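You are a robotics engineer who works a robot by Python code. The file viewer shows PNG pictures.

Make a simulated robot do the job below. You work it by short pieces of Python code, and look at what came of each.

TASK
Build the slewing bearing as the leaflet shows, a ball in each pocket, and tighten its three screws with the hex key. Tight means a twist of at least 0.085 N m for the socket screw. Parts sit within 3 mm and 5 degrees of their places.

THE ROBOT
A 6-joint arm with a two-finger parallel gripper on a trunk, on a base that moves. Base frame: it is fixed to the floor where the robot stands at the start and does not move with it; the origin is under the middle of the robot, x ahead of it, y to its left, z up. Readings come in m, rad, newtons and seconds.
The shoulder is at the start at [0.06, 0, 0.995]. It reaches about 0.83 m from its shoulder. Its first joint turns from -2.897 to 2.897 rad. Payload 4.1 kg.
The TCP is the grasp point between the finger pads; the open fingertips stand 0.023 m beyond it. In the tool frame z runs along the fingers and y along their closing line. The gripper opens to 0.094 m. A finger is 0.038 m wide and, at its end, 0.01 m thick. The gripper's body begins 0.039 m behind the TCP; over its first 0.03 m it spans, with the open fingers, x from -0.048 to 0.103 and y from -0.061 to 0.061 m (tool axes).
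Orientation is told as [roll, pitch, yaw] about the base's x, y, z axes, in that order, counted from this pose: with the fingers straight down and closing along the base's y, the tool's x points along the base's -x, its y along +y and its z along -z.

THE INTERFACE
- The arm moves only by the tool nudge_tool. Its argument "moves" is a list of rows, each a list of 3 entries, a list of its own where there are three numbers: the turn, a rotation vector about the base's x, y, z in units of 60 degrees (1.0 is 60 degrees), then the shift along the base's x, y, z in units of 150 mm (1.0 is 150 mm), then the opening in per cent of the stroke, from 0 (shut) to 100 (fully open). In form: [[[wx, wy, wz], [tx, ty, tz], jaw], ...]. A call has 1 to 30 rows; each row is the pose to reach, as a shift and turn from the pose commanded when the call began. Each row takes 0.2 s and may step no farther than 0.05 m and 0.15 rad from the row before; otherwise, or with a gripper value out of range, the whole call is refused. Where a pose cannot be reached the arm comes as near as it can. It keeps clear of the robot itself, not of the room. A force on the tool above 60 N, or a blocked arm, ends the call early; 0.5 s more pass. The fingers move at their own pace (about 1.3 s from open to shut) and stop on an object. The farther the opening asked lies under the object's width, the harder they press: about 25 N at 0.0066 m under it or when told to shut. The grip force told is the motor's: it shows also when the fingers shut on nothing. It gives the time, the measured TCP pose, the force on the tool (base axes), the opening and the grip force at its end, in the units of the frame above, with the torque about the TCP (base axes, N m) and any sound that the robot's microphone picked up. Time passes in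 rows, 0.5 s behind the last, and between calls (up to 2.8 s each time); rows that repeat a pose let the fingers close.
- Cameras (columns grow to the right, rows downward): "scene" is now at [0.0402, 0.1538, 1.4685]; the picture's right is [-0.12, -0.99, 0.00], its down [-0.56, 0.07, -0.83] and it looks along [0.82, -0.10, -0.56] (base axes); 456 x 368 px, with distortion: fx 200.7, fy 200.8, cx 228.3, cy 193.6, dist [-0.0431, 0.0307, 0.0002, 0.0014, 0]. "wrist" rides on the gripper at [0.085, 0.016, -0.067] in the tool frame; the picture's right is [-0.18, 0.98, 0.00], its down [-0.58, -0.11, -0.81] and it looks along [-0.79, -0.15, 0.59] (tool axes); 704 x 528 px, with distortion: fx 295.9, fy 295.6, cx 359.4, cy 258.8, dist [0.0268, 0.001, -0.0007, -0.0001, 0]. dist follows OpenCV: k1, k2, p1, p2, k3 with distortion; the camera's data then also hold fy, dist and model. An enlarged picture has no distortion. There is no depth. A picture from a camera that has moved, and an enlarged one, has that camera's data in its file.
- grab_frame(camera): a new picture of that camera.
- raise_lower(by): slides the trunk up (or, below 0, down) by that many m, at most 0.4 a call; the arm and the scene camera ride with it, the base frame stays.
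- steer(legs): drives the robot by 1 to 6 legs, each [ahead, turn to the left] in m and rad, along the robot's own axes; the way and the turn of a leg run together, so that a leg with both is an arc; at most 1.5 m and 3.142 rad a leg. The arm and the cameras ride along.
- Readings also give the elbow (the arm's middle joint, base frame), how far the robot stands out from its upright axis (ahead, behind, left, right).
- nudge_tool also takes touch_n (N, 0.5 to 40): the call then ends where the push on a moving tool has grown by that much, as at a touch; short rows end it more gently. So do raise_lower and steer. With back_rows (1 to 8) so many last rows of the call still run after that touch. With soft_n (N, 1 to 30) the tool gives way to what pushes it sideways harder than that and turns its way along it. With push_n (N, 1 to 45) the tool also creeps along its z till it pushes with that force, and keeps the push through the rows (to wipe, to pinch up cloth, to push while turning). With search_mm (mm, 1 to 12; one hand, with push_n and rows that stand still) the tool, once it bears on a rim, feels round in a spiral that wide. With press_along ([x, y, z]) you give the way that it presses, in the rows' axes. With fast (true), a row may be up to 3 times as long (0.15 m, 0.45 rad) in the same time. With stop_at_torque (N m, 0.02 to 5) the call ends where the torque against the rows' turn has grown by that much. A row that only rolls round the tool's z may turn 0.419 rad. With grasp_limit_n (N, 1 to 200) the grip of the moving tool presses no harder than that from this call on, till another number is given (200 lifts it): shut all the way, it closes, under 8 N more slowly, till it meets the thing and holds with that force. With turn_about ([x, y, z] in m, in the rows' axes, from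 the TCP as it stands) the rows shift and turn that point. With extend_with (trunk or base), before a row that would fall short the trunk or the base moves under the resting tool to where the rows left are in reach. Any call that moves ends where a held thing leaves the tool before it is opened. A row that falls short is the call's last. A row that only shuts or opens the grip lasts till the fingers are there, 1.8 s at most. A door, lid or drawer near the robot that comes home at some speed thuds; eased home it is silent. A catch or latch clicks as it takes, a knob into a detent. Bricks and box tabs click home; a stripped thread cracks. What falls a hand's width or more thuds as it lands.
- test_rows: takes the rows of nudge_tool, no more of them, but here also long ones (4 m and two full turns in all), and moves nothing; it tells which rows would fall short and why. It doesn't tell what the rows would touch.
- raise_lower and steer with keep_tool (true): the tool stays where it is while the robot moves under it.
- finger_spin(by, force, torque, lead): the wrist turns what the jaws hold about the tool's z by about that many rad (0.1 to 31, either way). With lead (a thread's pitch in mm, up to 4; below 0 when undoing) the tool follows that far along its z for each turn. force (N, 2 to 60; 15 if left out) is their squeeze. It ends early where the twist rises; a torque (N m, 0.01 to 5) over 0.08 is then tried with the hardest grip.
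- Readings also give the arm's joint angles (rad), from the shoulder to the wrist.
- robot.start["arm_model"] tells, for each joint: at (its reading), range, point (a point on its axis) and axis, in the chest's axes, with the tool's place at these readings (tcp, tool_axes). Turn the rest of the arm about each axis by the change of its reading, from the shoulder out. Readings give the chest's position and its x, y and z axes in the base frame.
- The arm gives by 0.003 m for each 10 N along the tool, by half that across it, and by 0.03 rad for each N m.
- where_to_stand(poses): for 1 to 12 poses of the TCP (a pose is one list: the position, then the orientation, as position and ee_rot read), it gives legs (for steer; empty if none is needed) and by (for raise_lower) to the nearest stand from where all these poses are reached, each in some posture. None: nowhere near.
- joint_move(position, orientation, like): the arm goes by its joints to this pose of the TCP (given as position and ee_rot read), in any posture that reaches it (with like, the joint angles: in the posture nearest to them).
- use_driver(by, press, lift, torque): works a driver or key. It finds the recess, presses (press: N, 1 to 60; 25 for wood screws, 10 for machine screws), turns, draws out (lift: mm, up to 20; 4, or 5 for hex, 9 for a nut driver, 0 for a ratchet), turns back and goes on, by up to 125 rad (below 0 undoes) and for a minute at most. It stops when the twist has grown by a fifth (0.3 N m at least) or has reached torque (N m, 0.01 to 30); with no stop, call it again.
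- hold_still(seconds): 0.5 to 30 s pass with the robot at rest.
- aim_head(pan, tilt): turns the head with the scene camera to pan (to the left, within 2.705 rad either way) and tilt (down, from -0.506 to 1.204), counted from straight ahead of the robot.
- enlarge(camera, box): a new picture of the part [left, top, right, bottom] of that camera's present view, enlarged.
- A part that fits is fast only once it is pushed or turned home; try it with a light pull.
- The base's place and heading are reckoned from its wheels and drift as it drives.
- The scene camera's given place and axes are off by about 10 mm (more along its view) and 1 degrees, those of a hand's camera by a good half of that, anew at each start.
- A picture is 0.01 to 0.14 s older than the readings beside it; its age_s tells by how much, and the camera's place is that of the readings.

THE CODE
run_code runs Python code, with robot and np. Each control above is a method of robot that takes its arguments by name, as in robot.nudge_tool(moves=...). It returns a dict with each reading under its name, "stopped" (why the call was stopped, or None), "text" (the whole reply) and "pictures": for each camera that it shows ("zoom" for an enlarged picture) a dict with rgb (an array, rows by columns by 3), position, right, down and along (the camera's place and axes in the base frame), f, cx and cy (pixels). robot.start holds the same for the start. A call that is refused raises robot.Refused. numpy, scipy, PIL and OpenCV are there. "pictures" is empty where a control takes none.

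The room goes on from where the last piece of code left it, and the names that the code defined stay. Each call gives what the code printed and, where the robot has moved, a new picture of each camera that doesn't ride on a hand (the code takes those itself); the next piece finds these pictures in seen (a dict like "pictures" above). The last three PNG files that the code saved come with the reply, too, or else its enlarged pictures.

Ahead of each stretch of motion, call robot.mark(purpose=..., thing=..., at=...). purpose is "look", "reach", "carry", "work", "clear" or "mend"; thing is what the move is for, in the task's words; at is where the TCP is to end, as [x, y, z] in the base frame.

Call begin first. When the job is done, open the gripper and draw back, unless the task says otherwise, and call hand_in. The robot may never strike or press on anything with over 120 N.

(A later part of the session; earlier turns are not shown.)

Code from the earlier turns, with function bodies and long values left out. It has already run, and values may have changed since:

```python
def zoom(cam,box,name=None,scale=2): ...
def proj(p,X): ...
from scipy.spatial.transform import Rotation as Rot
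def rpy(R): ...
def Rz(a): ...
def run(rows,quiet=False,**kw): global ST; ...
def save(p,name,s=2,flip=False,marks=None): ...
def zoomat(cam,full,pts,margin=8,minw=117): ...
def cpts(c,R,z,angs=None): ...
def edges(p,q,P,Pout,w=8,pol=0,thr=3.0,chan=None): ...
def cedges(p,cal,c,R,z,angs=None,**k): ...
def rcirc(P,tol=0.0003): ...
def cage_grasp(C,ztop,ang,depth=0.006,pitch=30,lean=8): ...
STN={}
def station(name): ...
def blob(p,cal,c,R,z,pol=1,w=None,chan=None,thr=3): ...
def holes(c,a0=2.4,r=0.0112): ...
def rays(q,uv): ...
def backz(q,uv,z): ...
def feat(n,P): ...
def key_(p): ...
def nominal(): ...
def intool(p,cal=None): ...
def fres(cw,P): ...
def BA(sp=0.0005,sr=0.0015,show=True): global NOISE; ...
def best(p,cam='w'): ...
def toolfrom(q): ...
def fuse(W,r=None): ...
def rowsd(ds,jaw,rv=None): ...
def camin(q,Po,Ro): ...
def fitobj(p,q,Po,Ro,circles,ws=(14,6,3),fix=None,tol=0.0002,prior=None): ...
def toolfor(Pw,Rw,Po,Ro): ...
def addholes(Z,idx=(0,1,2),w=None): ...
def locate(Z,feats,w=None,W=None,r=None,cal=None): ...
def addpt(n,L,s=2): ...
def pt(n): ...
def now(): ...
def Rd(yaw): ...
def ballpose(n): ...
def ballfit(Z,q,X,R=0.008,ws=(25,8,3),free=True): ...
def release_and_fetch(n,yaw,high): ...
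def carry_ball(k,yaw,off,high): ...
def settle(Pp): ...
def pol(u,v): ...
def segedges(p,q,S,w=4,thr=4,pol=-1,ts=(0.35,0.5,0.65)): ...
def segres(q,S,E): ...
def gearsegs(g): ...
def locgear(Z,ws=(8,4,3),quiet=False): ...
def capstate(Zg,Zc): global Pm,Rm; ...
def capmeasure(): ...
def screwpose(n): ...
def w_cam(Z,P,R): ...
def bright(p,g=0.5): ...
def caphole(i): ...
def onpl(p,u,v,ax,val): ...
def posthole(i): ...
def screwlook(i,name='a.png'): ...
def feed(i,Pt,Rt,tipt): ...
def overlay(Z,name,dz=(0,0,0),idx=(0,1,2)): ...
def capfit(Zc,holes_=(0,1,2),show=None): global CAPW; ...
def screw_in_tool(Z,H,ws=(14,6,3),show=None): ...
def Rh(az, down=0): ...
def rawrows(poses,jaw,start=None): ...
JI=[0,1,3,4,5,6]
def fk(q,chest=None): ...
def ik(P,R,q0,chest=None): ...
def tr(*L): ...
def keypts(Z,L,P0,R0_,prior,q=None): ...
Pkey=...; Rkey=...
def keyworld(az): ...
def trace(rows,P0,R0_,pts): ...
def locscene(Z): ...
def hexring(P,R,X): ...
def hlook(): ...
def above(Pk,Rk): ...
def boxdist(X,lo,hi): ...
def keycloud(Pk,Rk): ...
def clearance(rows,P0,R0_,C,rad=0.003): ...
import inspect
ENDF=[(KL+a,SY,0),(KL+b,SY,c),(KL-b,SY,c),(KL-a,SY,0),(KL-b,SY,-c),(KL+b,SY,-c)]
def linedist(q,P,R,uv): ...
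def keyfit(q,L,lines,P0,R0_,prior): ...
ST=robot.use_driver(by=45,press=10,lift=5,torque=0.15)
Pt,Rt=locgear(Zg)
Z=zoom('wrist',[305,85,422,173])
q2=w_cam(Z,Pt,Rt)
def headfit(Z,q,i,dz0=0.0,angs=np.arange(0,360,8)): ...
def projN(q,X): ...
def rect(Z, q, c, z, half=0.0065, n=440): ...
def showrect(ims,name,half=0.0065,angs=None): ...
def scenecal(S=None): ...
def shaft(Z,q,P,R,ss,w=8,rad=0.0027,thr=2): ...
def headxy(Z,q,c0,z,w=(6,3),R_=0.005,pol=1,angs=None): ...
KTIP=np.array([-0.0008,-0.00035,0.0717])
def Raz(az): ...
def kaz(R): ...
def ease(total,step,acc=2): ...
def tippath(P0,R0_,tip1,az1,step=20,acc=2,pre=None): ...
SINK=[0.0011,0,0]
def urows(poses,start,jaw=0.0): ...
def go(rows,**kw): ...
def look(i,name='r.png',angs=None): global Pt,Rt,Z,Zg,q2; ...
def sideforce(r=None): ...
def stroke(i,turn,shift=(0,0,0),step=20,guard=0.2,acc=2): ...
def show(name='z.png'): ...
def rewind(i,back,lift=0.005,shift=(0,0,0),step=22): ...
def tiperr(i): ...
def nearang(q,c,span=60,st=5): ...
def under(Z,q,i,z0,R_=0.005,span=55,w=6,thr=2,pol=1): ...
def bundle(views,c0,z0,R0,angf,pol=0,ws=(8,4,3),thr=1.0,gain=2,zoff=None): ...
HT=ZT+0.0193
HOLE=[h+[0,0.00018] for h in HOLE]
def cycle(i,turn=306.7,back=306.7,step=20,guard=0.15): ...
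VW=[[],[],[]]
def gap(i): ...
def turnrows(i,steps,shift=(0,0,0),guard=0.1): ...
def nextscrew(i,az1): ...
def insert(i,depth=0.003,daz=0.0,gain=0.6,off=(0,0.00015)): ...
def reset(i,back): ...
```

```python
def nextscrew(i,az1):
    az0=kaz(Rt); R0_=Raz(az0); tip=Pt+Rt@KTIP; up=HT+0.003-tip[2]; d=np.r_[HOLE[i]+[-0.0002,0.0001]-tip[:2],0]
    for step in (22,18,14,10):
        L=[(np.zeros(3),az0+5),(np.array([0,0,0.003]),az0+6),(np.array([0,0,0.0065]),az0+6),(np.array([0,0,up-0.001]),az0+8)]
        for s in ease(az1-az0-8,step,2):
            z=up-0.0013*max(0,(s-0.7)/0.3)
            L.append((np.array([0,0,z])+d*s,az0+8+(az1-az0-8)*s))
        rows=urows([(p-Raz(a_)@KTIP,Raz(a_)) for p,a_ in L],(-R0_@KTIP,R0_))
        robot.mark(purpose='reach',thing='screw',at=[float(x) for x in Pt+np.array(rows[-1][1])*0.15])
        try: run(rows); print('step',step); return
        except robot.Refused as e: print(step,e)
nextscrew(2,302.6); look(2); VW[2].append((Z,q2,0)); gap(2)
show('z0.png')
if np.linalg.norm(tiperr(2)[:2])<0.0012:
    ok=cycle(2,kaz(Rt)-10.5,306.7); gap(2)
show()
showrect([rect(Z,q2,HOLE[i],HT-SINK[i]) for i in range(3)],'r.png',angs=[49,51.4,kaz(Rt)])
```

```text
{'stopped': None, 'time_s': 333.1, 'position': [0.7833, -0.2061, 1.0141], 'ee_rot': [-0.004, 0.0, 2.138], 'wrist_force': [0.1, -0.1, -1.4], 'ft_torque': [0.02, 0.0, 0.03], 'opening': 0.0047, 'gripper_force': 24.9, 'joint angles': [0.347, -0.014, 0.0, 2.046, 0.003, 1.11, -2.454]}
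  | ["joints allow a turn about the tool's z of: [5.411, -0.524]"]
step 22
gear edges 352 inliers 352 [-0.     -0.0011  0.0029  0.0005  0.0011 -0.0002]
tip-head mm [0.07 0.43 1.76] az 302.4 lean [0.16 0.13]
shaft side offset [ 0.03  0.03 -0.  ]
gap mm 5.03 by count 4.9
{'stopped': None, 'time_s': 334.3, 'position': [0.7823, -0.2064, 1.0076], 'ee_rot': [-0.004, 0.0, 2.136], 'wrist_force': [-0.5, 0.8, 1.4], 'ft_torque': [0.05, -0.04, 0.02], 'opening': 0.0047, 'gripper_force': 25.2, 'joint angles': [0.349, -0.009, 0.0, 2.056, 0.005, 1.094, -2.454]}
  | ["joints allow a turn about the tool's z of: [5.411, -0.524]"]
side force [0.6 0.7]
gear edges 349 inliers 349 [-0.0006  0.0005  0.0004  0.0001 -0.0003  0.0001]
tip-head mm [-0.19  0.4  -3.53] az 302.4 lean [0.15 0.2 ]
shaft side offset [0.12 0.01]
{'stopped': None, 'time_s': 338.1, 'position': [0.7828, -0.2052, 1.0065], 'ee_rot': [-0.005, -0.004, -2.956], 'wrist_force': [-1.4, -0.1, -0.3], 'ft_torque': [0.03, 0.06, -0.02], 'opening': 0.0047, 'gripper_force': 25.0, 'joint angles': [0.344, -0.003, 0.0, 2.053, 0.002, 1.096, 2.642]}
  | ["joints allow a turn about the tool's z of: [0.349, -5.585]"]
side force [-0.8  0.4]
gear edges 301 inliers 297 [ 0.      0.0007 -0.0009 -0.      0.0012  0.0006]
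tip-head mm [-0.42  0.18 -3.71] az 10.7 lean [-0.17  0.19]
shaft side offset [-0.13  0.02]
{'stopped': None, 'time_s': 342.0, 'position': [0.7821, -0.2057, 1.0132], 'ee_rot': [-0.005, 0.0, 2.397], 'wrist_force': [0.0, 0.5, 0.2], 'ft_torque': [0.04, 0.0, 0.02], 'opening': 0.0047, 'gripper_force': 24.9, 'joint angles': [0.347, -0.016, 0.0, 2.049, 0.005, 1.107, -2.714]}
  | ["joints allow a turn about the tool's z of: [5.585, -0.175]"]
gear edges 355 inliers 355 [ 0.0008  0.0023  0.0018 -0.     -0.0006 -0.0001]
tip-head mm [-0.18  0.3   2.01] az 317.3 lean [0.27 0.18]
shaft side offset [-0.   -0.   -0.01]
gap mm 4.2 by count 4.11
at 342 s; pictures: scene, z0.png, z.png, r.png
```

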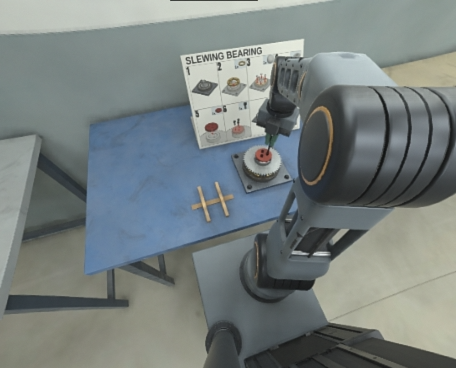

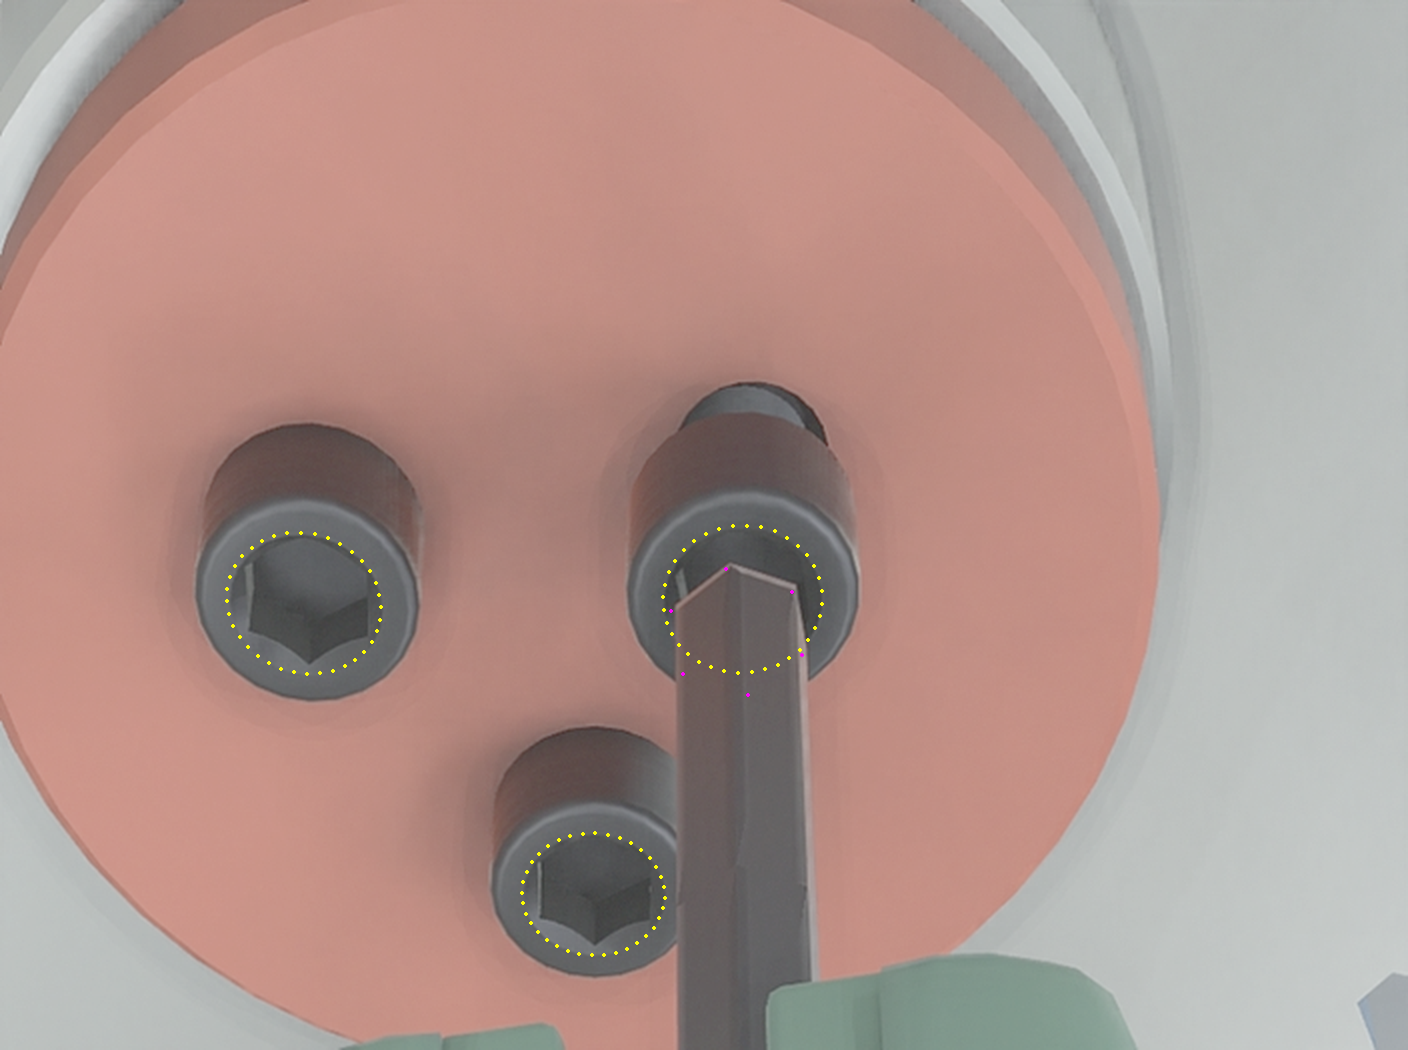

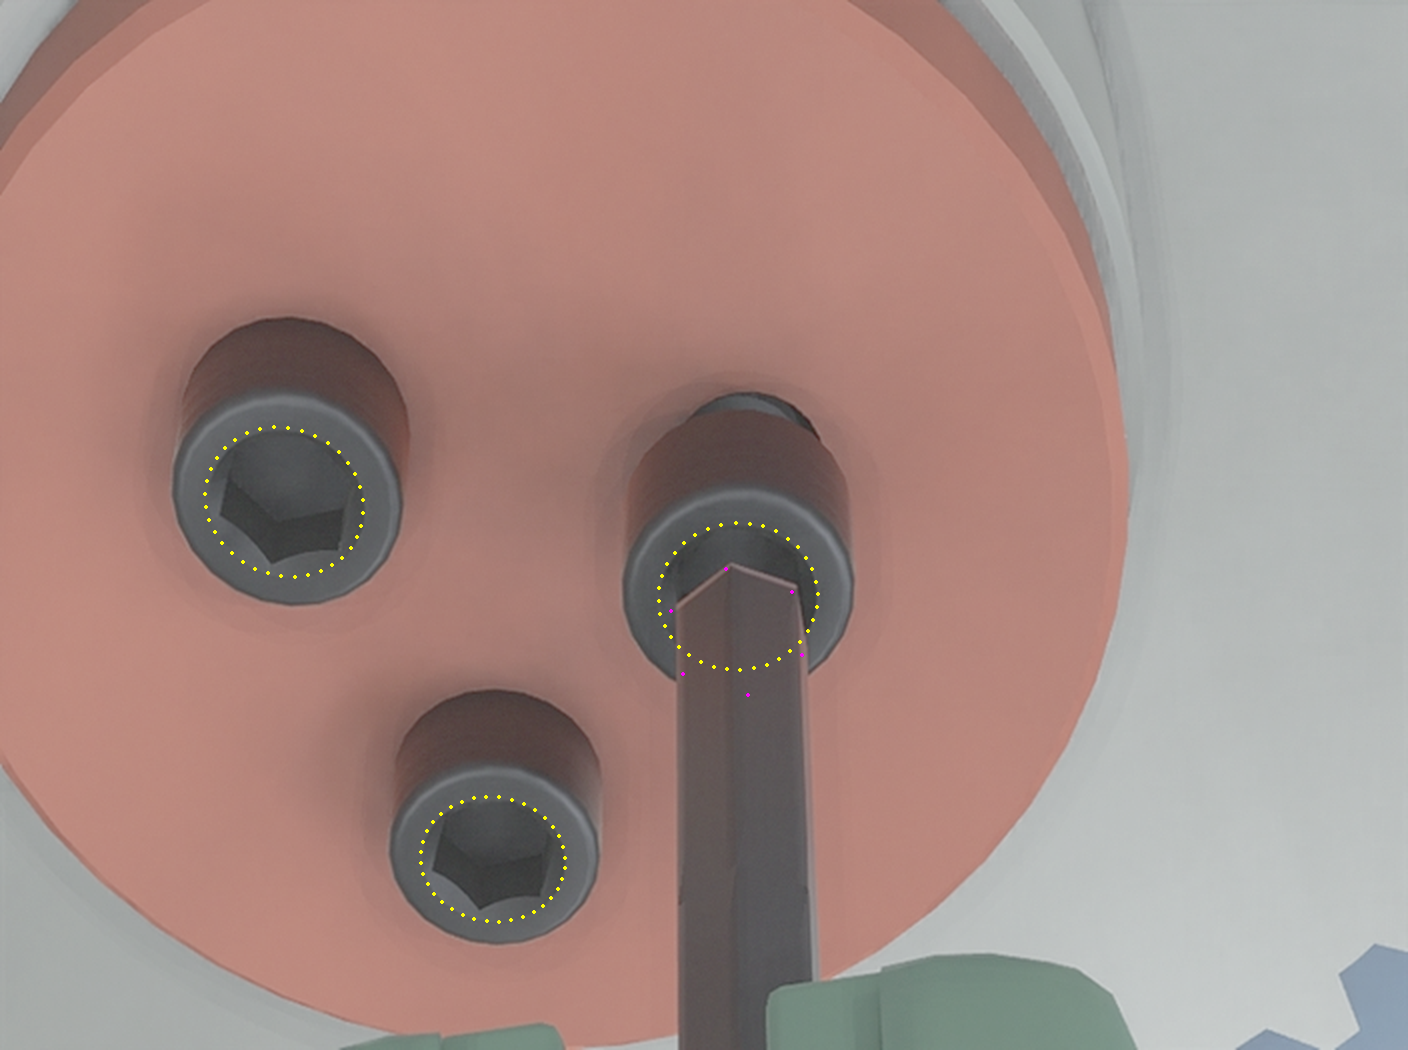

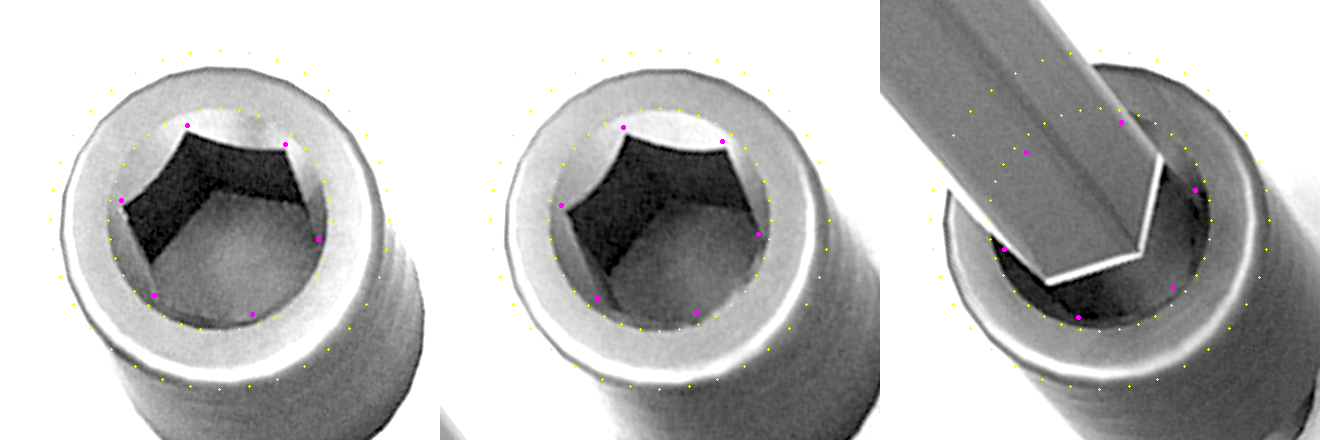

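```python
for k in range(4):
    ok=cycle(2,kaz(Rt)-10.5,306.7)
    if not ok: break
    g=gap(2)
show()
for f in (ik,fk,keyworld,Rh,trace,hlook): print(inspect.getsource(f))
print(Pkey,Rkey,JI)
```

```text
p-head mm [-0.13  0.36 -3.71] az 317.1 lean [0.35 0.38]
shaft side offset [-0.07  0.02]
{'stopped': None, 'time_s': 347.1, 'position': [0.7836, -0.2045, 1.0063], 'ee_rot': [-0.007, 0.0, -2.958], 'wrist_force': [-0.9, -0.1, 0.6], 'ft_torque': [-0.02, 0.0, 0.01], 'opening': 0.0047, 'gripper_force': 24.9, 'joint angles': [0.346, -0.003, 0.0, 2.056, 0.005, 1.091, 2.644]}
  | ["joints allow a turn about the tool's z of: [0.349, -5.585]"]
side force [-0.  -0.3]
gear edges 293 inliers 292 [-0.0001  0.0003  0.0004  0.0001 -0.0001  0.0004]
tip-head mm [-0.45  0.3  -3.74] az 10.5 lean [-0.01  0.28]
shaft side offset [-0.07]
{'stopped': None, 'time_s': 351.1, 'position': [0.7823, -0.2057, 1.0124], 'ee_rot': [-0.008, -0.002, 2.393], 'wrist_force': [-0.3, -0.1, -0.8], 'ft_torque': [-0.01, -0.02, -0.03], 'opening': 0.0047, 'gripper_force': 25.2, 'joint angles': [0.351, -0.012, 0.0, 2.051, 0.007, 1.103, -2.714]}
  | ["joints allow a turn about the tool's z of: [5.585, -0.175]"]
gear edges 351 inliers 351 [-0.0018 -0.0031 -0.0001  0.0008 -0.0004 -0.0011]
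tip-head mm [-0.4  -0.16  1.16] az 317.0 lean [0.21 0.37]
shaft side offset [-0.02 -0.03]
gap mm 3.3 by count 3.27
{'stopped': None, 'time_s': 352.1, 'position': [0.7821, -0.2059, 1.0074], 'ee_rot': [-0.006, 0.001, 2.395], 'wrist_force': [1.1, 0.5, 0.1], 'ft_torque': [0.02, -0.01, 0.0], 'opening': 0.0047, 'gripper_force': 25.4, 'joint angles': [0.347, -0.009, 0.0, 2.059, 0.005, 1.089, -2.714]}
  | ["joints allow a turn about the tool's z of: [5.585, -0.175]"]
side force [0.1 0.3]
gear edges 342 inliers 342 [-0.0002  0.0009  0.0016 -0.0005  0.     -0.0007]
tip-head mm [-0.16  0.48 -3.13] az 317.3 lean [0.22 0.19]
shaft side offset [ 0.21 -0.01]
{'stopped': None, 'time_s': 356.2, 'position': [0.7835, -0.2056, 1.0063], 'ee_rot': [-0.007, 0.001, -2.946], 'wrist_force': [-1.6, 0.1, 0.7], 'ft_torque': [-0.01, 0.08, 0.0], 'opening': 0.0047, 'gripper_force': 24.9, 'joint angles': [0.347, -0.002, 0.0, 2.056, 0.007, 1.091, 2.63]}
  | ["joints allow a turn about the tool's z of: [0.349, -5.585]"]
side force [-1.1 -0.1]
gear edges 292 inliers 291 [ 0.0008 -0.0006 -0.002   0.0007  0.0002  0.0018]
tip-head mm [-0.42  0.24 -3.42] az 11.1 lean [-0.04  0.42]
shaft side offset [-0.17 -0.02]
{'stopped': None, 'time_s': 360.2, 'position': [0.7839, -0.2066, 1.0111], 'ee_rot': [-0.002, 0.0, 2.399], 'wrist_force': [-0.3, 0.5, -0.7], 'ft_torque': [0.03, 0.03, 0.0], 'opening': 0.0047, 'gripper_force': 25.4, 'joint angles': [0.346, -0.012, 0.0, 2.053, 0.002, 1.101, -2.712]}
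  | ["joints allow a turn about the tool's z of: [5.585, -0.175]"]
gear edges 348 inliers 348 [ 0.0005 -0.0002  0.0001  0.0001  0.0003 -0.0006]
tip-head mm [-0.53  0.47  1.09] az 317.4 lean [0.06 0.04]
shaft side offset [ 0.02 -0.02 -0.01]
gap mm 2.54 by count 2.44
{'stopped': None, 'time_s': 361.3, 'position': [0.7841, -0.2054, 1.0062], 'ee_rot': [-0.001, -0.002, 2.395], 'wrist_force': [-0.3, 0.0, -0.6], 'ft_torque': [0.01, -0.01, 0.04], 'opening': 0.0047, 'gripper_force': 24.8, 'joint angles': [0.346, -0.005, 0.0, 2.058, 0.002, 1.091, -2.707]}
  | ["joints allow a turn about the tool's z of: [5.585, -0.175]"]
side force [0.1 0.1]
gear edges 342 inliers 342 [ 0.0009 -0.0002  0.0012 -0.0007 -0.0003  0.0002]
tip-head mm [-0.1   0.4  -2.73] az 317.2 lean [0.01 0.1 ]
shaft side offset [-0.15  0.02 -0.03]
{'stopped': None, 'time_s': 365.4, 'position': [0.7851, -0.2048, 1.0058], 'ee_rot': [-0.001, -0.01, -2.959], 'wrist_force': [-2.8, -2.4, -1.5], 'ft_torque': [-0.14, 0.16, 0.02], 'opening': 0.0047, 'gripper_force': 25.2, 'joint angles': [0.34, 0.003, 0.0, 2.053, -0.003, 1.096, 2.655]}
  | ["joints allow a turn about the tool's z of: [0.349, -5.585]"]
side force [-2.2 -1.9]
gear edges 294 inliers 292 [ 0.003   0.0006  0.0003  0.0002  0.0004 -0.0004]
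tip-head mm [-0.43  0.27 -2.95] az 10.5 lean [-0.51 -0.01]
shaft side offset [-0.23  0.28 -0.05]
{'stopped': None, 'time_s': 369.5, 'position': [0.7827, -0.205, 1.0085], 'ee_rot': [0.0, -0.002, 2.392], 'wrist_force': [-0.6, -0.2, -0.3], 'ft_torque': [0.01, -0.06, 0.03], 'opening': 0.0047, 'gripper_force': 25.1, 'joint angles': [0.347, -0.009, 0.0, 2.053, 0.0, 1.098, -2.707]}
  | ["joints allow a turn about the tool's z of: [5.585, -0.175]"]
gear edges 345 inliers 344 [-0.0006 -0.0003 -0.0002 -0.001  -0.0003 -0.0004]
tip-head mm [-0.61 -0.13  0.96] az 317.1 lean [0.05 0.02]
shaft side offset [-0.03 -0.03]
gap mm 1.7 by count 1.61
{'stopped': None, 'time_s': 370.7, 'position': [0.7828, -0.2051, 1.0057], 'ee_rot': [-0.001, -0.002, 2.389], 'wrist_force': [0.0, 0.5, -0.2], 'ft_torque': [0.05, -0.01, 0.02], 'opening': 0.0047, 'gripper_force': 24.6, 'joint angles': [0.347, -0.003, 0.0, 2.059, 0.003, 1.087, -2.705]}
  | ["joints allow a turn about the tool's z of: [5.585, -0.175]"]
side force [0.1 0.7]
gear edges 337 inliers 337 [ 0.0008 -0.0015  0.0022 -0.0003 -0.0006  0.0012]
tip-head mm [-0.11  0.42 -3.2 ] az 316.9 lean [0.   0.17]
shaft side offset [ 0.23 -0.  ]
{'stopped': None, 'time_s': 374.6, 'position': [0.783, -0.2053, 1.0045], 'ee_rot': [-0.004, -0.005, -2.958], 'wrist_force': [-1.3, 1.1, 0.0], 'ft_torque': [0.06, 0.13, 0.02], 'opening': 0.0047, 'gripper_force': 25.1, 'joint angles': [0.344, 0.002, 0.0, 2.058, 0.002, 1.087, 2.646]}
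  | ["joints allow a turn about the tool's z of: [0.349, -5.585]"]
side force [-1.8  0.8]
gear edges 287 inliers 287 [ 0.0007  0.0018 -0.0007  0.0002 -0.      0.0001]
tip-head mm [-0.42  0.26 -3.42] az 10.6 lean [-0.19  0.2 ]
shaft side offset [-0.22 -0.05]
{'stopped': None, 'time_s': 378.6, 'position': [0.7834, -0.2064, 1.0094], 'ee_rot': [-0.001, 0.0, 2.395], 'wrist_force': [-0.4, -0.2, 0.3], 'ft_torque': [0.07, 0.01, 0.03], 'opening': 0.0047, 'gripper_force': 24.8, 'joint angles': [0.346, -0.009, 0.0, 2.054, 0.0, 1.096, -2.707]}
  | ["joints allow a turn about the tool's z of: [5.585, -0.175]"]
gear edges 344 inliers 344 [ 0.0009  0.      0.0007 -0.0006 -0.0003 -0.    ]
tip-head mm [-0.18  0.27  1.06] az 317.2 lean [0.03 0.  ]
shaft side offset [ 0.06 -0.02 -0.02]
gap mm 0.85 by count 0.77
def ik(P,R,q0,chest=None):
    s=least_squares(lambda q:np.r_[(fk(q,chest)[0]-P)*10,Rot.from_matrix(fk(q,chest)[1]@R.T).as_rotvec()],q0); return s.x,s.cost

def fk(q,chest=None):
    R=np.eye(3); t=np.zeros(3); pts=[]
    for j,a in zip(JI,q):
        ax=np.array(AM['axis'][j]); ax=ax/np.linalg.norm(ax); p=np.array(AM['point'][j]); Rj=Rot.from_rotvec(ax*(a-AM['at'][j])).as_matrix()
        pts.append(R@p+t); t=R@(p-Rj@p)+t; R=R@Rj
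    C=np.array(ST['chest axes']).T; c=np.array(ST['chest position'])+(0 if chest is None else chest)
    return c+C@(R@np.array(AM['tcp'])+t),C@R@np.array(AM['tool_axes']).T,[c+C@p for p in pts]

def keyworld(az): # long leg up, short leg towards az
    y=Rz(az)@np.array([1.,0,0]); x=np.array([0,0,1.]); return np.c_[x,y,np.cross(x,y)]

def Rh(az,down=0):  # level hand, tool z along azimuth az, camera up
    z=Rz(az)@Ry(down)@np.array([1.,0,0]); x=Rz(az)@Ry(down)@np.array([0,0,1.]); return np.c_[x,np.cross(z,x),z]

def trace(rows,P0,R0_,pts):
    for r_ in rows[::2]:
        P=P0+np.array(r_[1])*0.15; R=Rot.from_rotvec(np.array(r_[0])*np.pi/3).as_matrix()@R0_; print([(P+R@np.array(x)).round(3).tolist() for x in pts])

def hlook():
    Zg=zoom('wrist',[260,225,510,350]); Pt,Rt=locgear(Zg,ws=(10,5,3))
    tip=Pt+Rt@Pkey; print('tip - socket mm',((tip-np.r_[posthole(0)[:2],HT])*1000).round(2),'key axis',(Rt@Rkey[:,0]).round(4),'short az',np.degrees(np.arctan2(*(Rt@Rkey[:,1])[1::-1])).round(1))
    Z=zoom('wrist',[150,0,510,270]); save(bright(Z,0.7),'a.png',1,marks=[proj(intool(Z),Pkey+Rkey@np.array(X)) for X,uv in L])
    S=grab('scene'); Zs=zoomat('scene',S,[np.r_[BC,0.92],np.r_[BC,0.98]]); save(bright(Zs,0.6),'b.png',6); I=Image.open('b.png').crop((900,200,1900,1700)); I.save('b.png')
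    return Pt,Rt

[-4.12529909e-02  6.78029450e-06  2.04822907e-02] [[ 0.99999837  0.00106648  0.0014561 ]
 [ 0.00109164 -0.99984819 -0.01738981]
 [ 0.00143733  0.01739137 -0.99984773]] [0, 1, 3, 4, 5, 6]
at 379 s; pictures: scene, z.png
```

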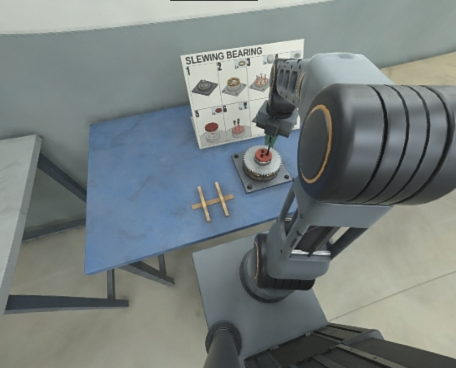

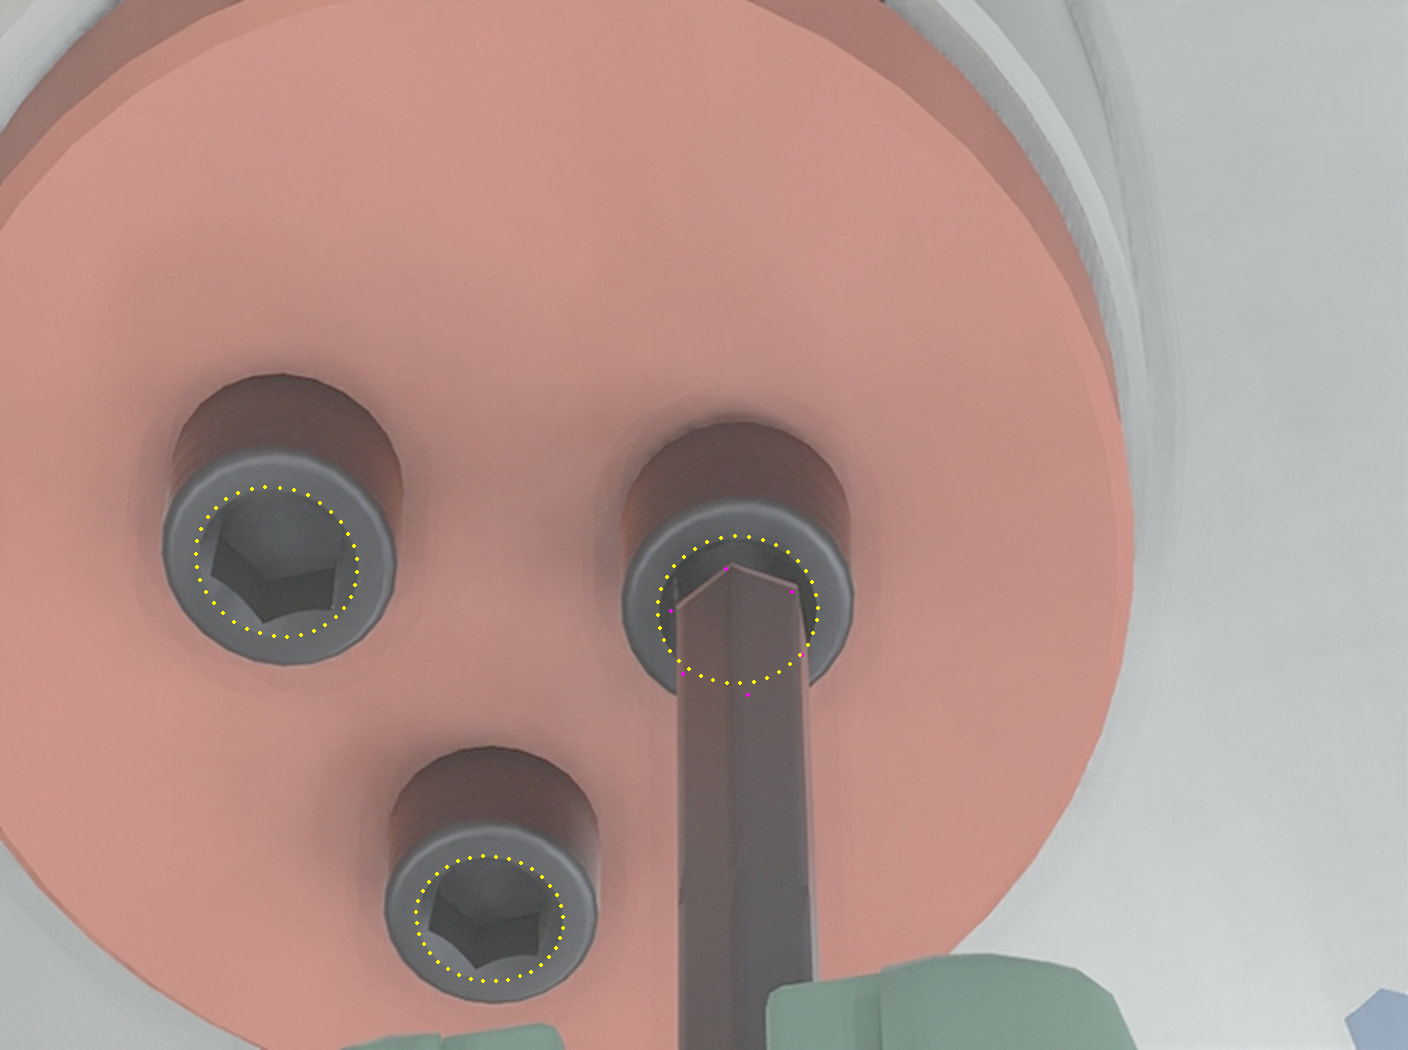

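```python
qn=np.array(ST['joint angles'])[JI]
tipw=np.r_[HOLE[2],HT-0.005-0.0039]
print({k:(STN[k]['q'],STN[k]['chest']) for k in list(STN)[-9:-5]})
for dz in (0,0.04,0.08):
  for saz in (103,107,113,120,150,160,166):
    Pl,Rl=toolfor(tipw,keyworld(saz),Pkey,Rkey)
    q=np.array([0.3,0,2.05,0,1.1,(160-saz)/57.3]); P0_,R0_=Pt,Raz(saz)
    for s in np.linspace(0,1,10)[1:]:
        R=Rot.from_rotvec(Rot.from_matrix(Rl@R0_.T).as_rotvec()*s).as_matrix()@R0_; q,c=ik(P0_+(Pl-P0_)*s,R,q,np.array([0,0,dz]))
    print(dz,saz,q.round(2),round(c,6),[p.round(3) for p in fk(q,np.array([0,0,dz]))[2][2:5:2]])
```

```text
{'s36': ([0.819, 0.894, 0.0, 1.016, 0.002, 1.23, 0.735], [0.3899, -0.1001, 0.9953]), 's37': ([0.82, 0.944, 0.0, 1.021, 0.002, 1.175, 0.723], [0.3899, -0.1, 0.9953]), 's39': ([0.822, 0.895, 0.0, 1.03, 0.002, 1.213, 0.721], [0.3898, -0.0999, 0.9953]), 's40': ([0.876, 0.279, 0.0, 2.487, 1.693, 1.522, 0.368], [0.3899, -0.1, 0.9953])}
0 103 [0.86 0.21 2.71 2.06 1.47 0.19] 0.0 [array([ 0.518, -0.172,  1.293]), array([ 0.591, -0.253,  0.972])]
0 107 [0.89 0.23 2.67 1.96 1.48 0.22] 0.0 [array([ 0.52 , -0.179,  1.291]), array([ 0.595, -0.266,  0.972])]
0 113 [0.92 0.27 2.61 1.83 1.5  0.26] 0.0 [array([ 0.524, -0.189,  1.287]), array([ 0.603, -0.285,  0.972])]
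0 120 [0.94 0.31 2.53 1.69 1.53 0.3 ] 0.0 [array([ 0.529, -0.199,  1.282]), array([ 0.614, -0.307,  0.972])]
0 150 [0.9  0.49 2.17 1.25 1.74 0.45] 0.0 [array([ 0.566, -0.234,  1.254]), array([ 0.687, -0.378,  0.972])]
0 160 [0.86 0.55 2.05 1.13 1.82 0.48] 0.0 [array([ 0.581, -0.241,  1.242]), array([ 0.719, -0.392,  0.972])]
0 166 [0.84 0.59 1.98 1.07 1.87 0.5 ] 0.0 [array([ 0.591, -0.244,  1.235]), array([ 0.739, -0.397,  0.972])]
0.04 103 [0.86 0.41 2.68 2.07 1.55 0.04] 0.0 [array([ 0.557, -0.215,  1.307]), array([ 0.591, -0.253,  0.972])]
0.04 107 [0.89 0.42 2.64 1.97 1.54 0.07] 0.0 [array([ 0.555, -0.22 ,  1.305]), array([ 0.595, -0.266,  0.972])]
0.04 113 [0.92 0.44 2.58 1.83 1.54 0.11] 0.0 [array([ 0.555, -0.226,  1.302]), array([ 0.603, -0.285,  0.972])]
0.04 120 [0.94 0.47 2.51 1.69 1.55 0.17] 0.0 [array([ 0.557, -0.234,  1.298]), array([ 0.614, -0.307,  0.972])]
0.04 150 [0.9  0.61 2.15 1.23 1.7  0.36] 0.0 [array([ 0.584, -0.256,  1.271]), array([ 0.687, -0.378,  0.972])]
0.04 160 [0.86 0.66 2.03 1.12 1.78 0.4 ] 0.0 [array([ 0.598, -0.26 ,  1.26 ]), array([ 0.719, -0.392,  0.972])]
0.04 166 [0.84 0.69 1.97 1.05 1.83 0.42] 0.0 [array([ 0.607, -0.261,  1.253]), array([ 0.739, -0.397,  0.972])]
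0.08 103 [ 0.86  0.61  2.64  2.07  1.62 -0.09] 0.0 [array([ 0.59 , -0.251,  1.311]), array([ 0.591, -0.253,  0.972])]
0.08 107 [ 0.89  0.61  2.6   1.97  1.6  -0.06] 0.0 [array([ 0.586, -0.255,  1.311]), array([ 0.595, -0.266,  0.972])]
0.08 113 [ 0.92  0.62  2.54  1.84  1.58 -0.01] 0.0 [array([ 0.583, -0.26 ,  1.309]), array([ 0.603, -0.285,  0.972])]
0.08 120 [0.94 0.63 2.46 1.7  1.57 0.05] 0.0 [array([ 0.581, -0.265,  1.307]), array([ 0.614, -0.307,  0.972])]
0.08 150 [0.9  0.73 2.12 1.22 1.67 0.27] 0.0 [array([ 0.602, -0.277,  1.284]), array([ 0.687, -0.378,  0.972])]
0.08 160 [0.86 0.77 2.   1.1  1.74 0.32] 0.0 [array([ 0.614, -0.278,  1.274]), array([ 0.719, -0.392,  0.972])]
0.08 166 [0.84 0.8  1.93 1.03 1.79 0.35] 0.0 [array([ 0.623, -0.277,  1.267]), array([ 0.739, -0.397,  0.972])]
at 379 s; pictures: none, as the robot has not moved
```

```python
ok=cycle(2,186.7,186.7); gap(2)
if ok:
    insert(2,depth=0.0035,off=(-0.0001,0.0002)); look(2)
    if tiperr(2)[2]<-0.0012 and not ST['stopped']:
        f=sideforce(); f=np.where(np.abs(f)>0.5,f,0)
        tot=kaz(Rt)-159.0; st=np.array([7,14,18,18,18,15,11,8,6,5,4,4,4,3.5,3,3,3,2.5,2.5,2,2,1.5,1.5,1]); st=st*tot/st.sum()
        t=turnrows(2,list(st),shift=np.r_[f*0.00025,-0.0002],guard=0.17)
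        SINK[2]+=(t-6.7)/360*0.001
        look(2); print(SINK)
show()
```

```text
{'stopped': None, 'time_s': 379.7, 'position': [0.7833, -0.2066, 1.004], 'ee_rot': [-0.002, 0.001, 2.391], 'wrist_force': [1.0, -0.5, -0.1], 'ft_torque': [0.04, -0.03, 0.01], 'opening': 0.0047, 'gripper_force': 24.9, 'joint angles': [0.346, -0.003, 0.0, 2.063, 0.002, 1.084, -2.705]}
  | ["joints allow a turn about the tool's z of: [5.585, -0.175]"]
side force [0.4 0.6]
gear edges 334 inliers 334 [-0.0003 -0.0016 -0.0003 -0.001  -0.0008  0.0005]
tip-head mm [-0.19  0.48 -3.02] az 317.0 lean [0.08 0.07]
shaft side offset [-0.13 -0.01]
{'stopped': None, 'time_s': 382.5, 'position': [0.7811, -0.2038, 1.0041], 'ee_rot': [-0.007, 0.002, -0.859], 'wrist_force': [1.0, -0.6, 0.0], 'ft_torque': [0.0, -0.08, -0.01], 'opening': 0.0047, 'gripper_force': 25.5, 'joint angles': [0.34, -0.002, 0.0, 2.063, -0.005, 1.086, 0.555]}
  | ["joints allow a turn about the tool's z of: [2.443, -3.491]"]
side force [1.1 0. ]
gear edges 218 inliers 218 [0.0011 0.001  0.0002 0.0005 0.0004 0.0011]
tip-head mm [-0.05 -0.39 -3.35] az 130.8 lean [-0.29 -0.17]
shaft side offset [-0.26  0.33 -0.24]
{'stopped': None, 'time_s': 385.4, 'position': [0.7822, -0.2061, 1.0089], 'ee_rot': [-0.003, 0.005, 2.397], 'wrist_force': [-0.4, -0.7, -0.4], 'ft_torque': [0.0, -0.04, -0.03], 'opening': 0.0047, 'gripper_force': 25.1, 'joint angles': [0.346, -0.012, 0.0, 2.058, 0.0, 1.093, -2.709]}
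  | ["joints allow a turn about the tool's z of: [5.585, -0.175]"]
gear edges 344 inliers 344 [ 0.0002  0.0004  0.0009 -0.0004  0.0006  0.0004]
tip-head mm [-0.37  0.27  1.96] az 317.3 lean [ 0.28 -0.07]
shaft side offset [-0.04 -0.04 -0.04]
gap mm 0.36 by count 0.27
{'stopped': None, 'time_s': 386.5, 'position': [0.783, -0.205, 1.0039], 'ee_rot': [-0.002, 0.0, 2.393], 'wrist_force': [-0.5, 0.7, -0.6], 'ft_torque': [0.04, 0.08, 0.01], 'opening': 0.0047, 'gripper_force': 25.0, 'joint angles': [0.346, -0.002, 0.0, 2.063, 0.002, 1.08, -2.705]}
  | ["joints allow a turn about the tool's z of: [5.585, -0.175]"]
side force [-1.1  0.6]
gear edges 323 inliers 323 [ 0.0007 -0.0005 -0.0006 -0.0004 -0.      0.0004]
tip-head mm [-0.08  0.46 -3.62] az 317.1 lean [0.13 0.03]
shaft side offset [ 0.08 -0.02]
{'stopped': 'stopped in row 24: the torque grew by the amount asked; the commanded pose is now the measured one', 'time_s': 393.3, 'position': [0.7828, -0.204, 1.0027], 'ee_rot': [-0.004, 0.0, -0.347], 'wrist_force': [1.0, -0.4, -0.4], 'ft_torque': [-0.01, -0.05, 0.12], 'opening': 0.0047, 'gripper_force': 25.0, 'joint angles': [0.339, -0.003, 0.0, 2.068, -0.007, 1.079, 0.042]}
  | ["joints allow a turn about the tool's z of: [2.967, -2.967]", 'stopped in row 24: the torque grew by the amount asked; the commanded pose is now the measured one']
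turned 157.4 of 158.08271547886608 side force [ 0.7 -0.1]
gear edges 200 inliers 200 [-0.0002  0.0003  0.0011 -0.0006 -0.0013  0.0002]
tip-head mm [ 0.16 -0.15 -3.71] az 160.2 lean [-0.1  -0.28]
shaft side offset [-0.09  0.07]
[0.005, 0.005, np.float64(0.00504435124666715)]
at 393 s; pictures: scene, z.png
```

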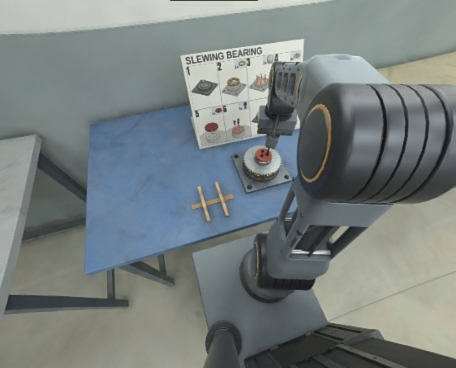

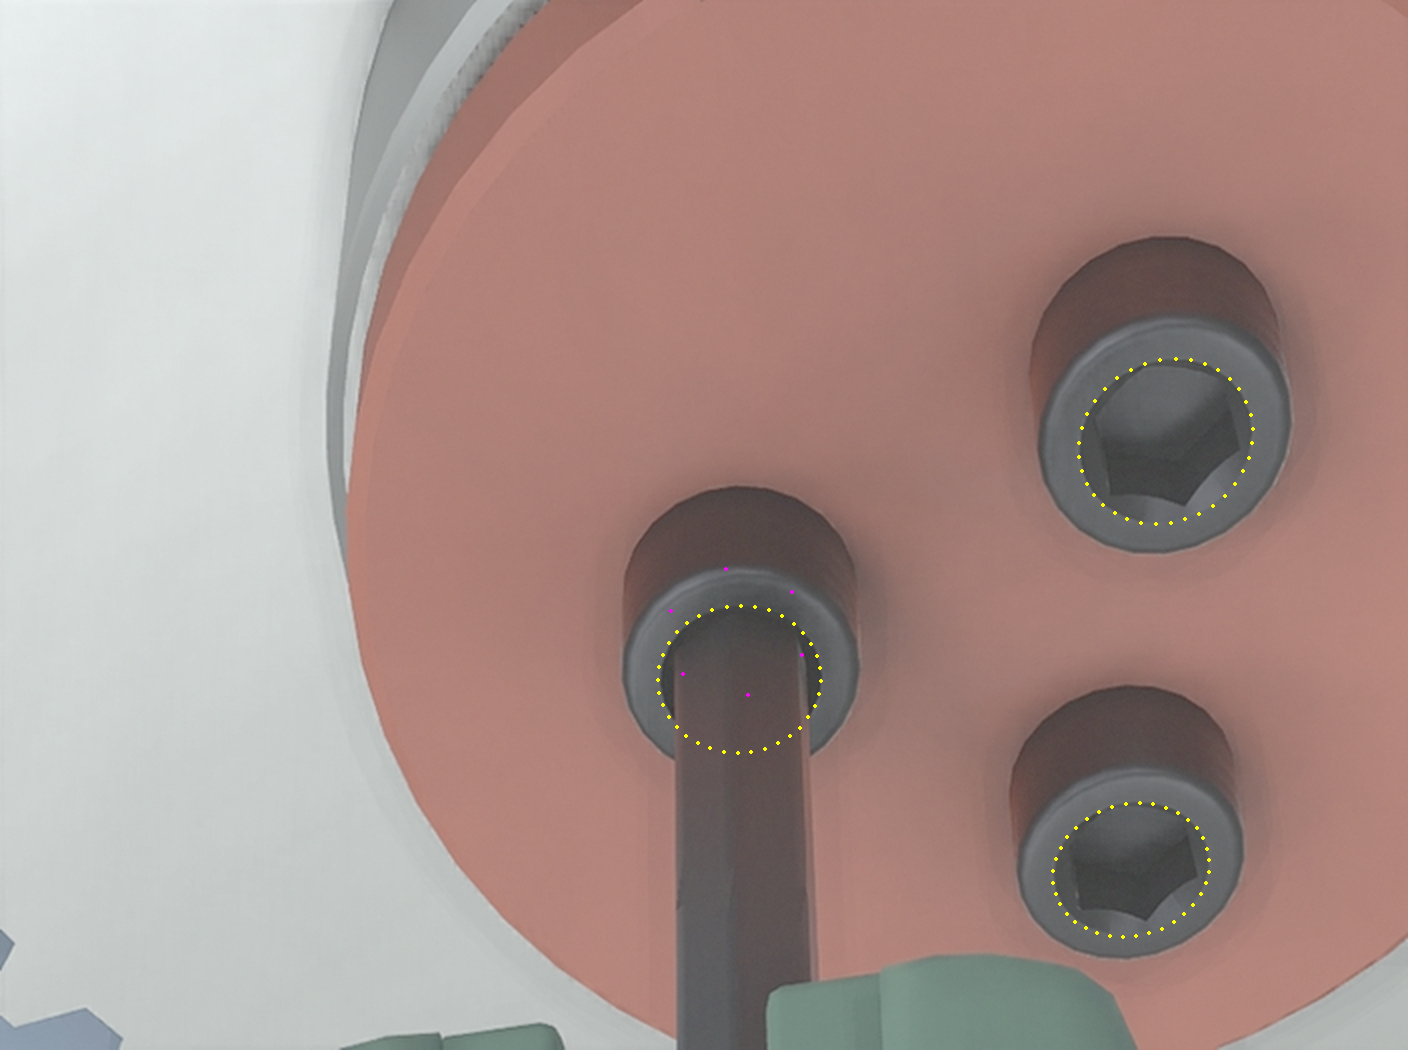

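```python
SINK[2]=0.005
az0=kaz(Rt); R0_=Raz(az0)
L=[(0.0,az0+2.5),(-0.0002,az0+5)]
rows=urows([(np.array([0,0,z])-Raz(a_)@KTIP,Raz(a_)) for z,a_ in L],(-R0_@KTIP,R0_))
last=rows[-1]
rows+=[[last[0],last[1],0.010/0.0941*100],[last[0],last[1],0.026/0.0941*100],[last[0],last[1],0.026/0.0941*100]]
robot.mark(purpose='clear',thing='hex key',at=[float(x) for x in Pt])
run(rows)
Zg=zoom('wrist',[220,0,470,187]); Pt,Rt=locgear(Zg); print(Pt,np.degrees(rpy(Rt)))
Z=zoom('wrist',[250,115,490,295]); q=w_cam(Z,Pt,Rt)
Pkw=np.r_[HOLE[2],HT-0.005-0.0039]; ax=Rz(165)@np.array([0,1.,0]); Rkw=Rot.from_rotvec(ax*np.radians(4.3)).as_matrix()@keyworld(165)
save(bright(Z,0.5),'z.png',marks=[proj(q,X) for X in keycloud(Pkw,Rkw)[::3]]+[proj(q,Pkw+Rkw@np.array(X)) for X in ENDF])
```

```text
{'stopped': None, 'time_s': 395.2, 'position': [0.7826, -0.2039, 1.0026], 'ee_rot': [-0.006, -0.001, -0.263], 'wrist_force': [-0.1, 0.3, 0.2], 'ft_torque': [0.04, 0.03, -0.01], 'opening': 0.0262, 'gripper_force': 0.1, 'joint angles': [0.339, -0.005, 0.0, 2.068, -0.007, 1.079, -0.04]}
  | ['mean force: [0.2, 0.01, 0.15]', "joints allow a turn about the tool's z of: [2.967, -2.967]"]
gear edges 195 inliers 195 [-0.      0.0007  0.0015  0.0005 -0.0009 -0.0002]
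[ 0.78268317 -0.20407965  1.00286562] [ -0.32759746   0.05436548 -15.00393209]
at 395 s; pictures: scene, z.png
```

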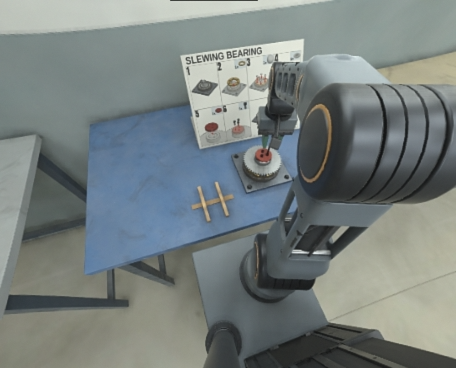

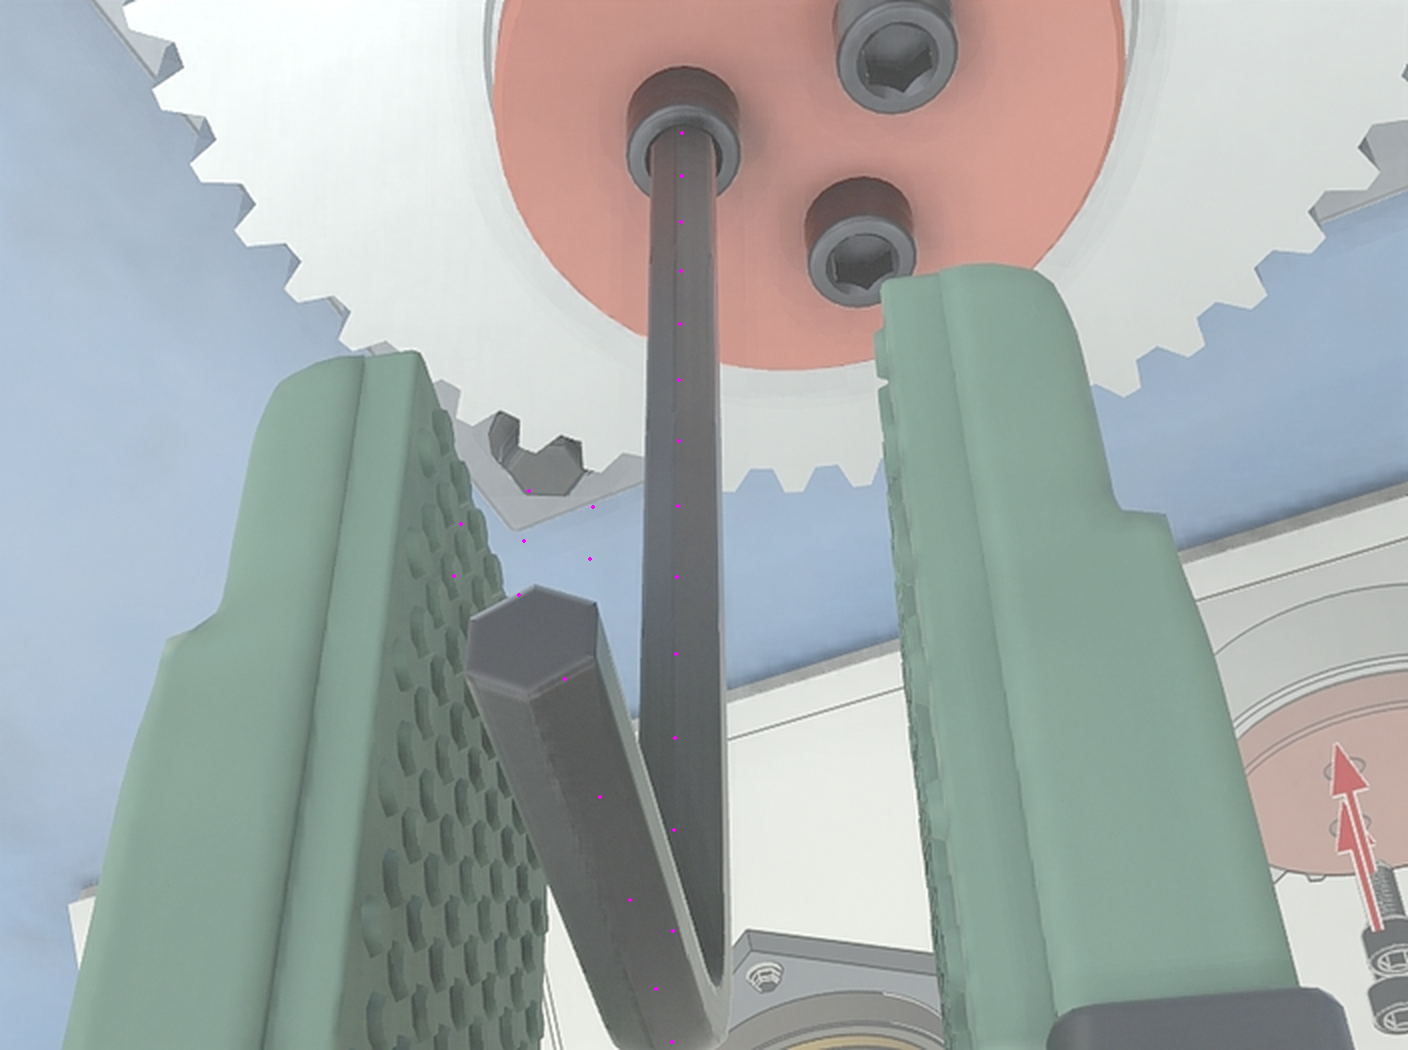

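```python
Zb=zoom('wrist',[250,115,490,295]); print('picture change',np.abs(Zb['rgb'].astype(float)-Z['rgb']).mean())
save(bright(Zb,0.5),'z.png')
uvs=[(527,700),(466,675),(470,622),(535,586),(597,603),(598,655)]
Pkw,Rkw=keyfit(q,list(zip(ENDF,uvs)),[(683,200),(682,600)],Pkw,Rkw,[0.0002,0.0002,0.0004,0.05,0.05,0.05])
print(Pkw,Rkw[:,0],np.degrees(np.arctan2(Rkw[1,1],Rkw[0,1])),np.degrees(np.arccos(Rkw[2,0])))
save(bright(Zb,0.5),'z.png',marks=[proj(q,X) for X in keycloud(Pkw,Rkw)[::3]]+[proj(q,Pkw+Rkw@np.array(X)) for X in ENDF])
```

```text
picture change 13.010055014430014
res [ 0.5 -2.6 -1.   0.4  0.3 -1.   0.6 -0.3  0.9  0.6 -1.5  2.9 -0.7  0.8
 -0.  -0.   0.1  0.3 -0.  -0.8]
[ 0.78308269 -0.20500257  0.9311545 ] [-0.03461734  0.00946847  0.99935579] 165.80666438381482 2.0567233345864127
at 395 s; pictures: z.png
```

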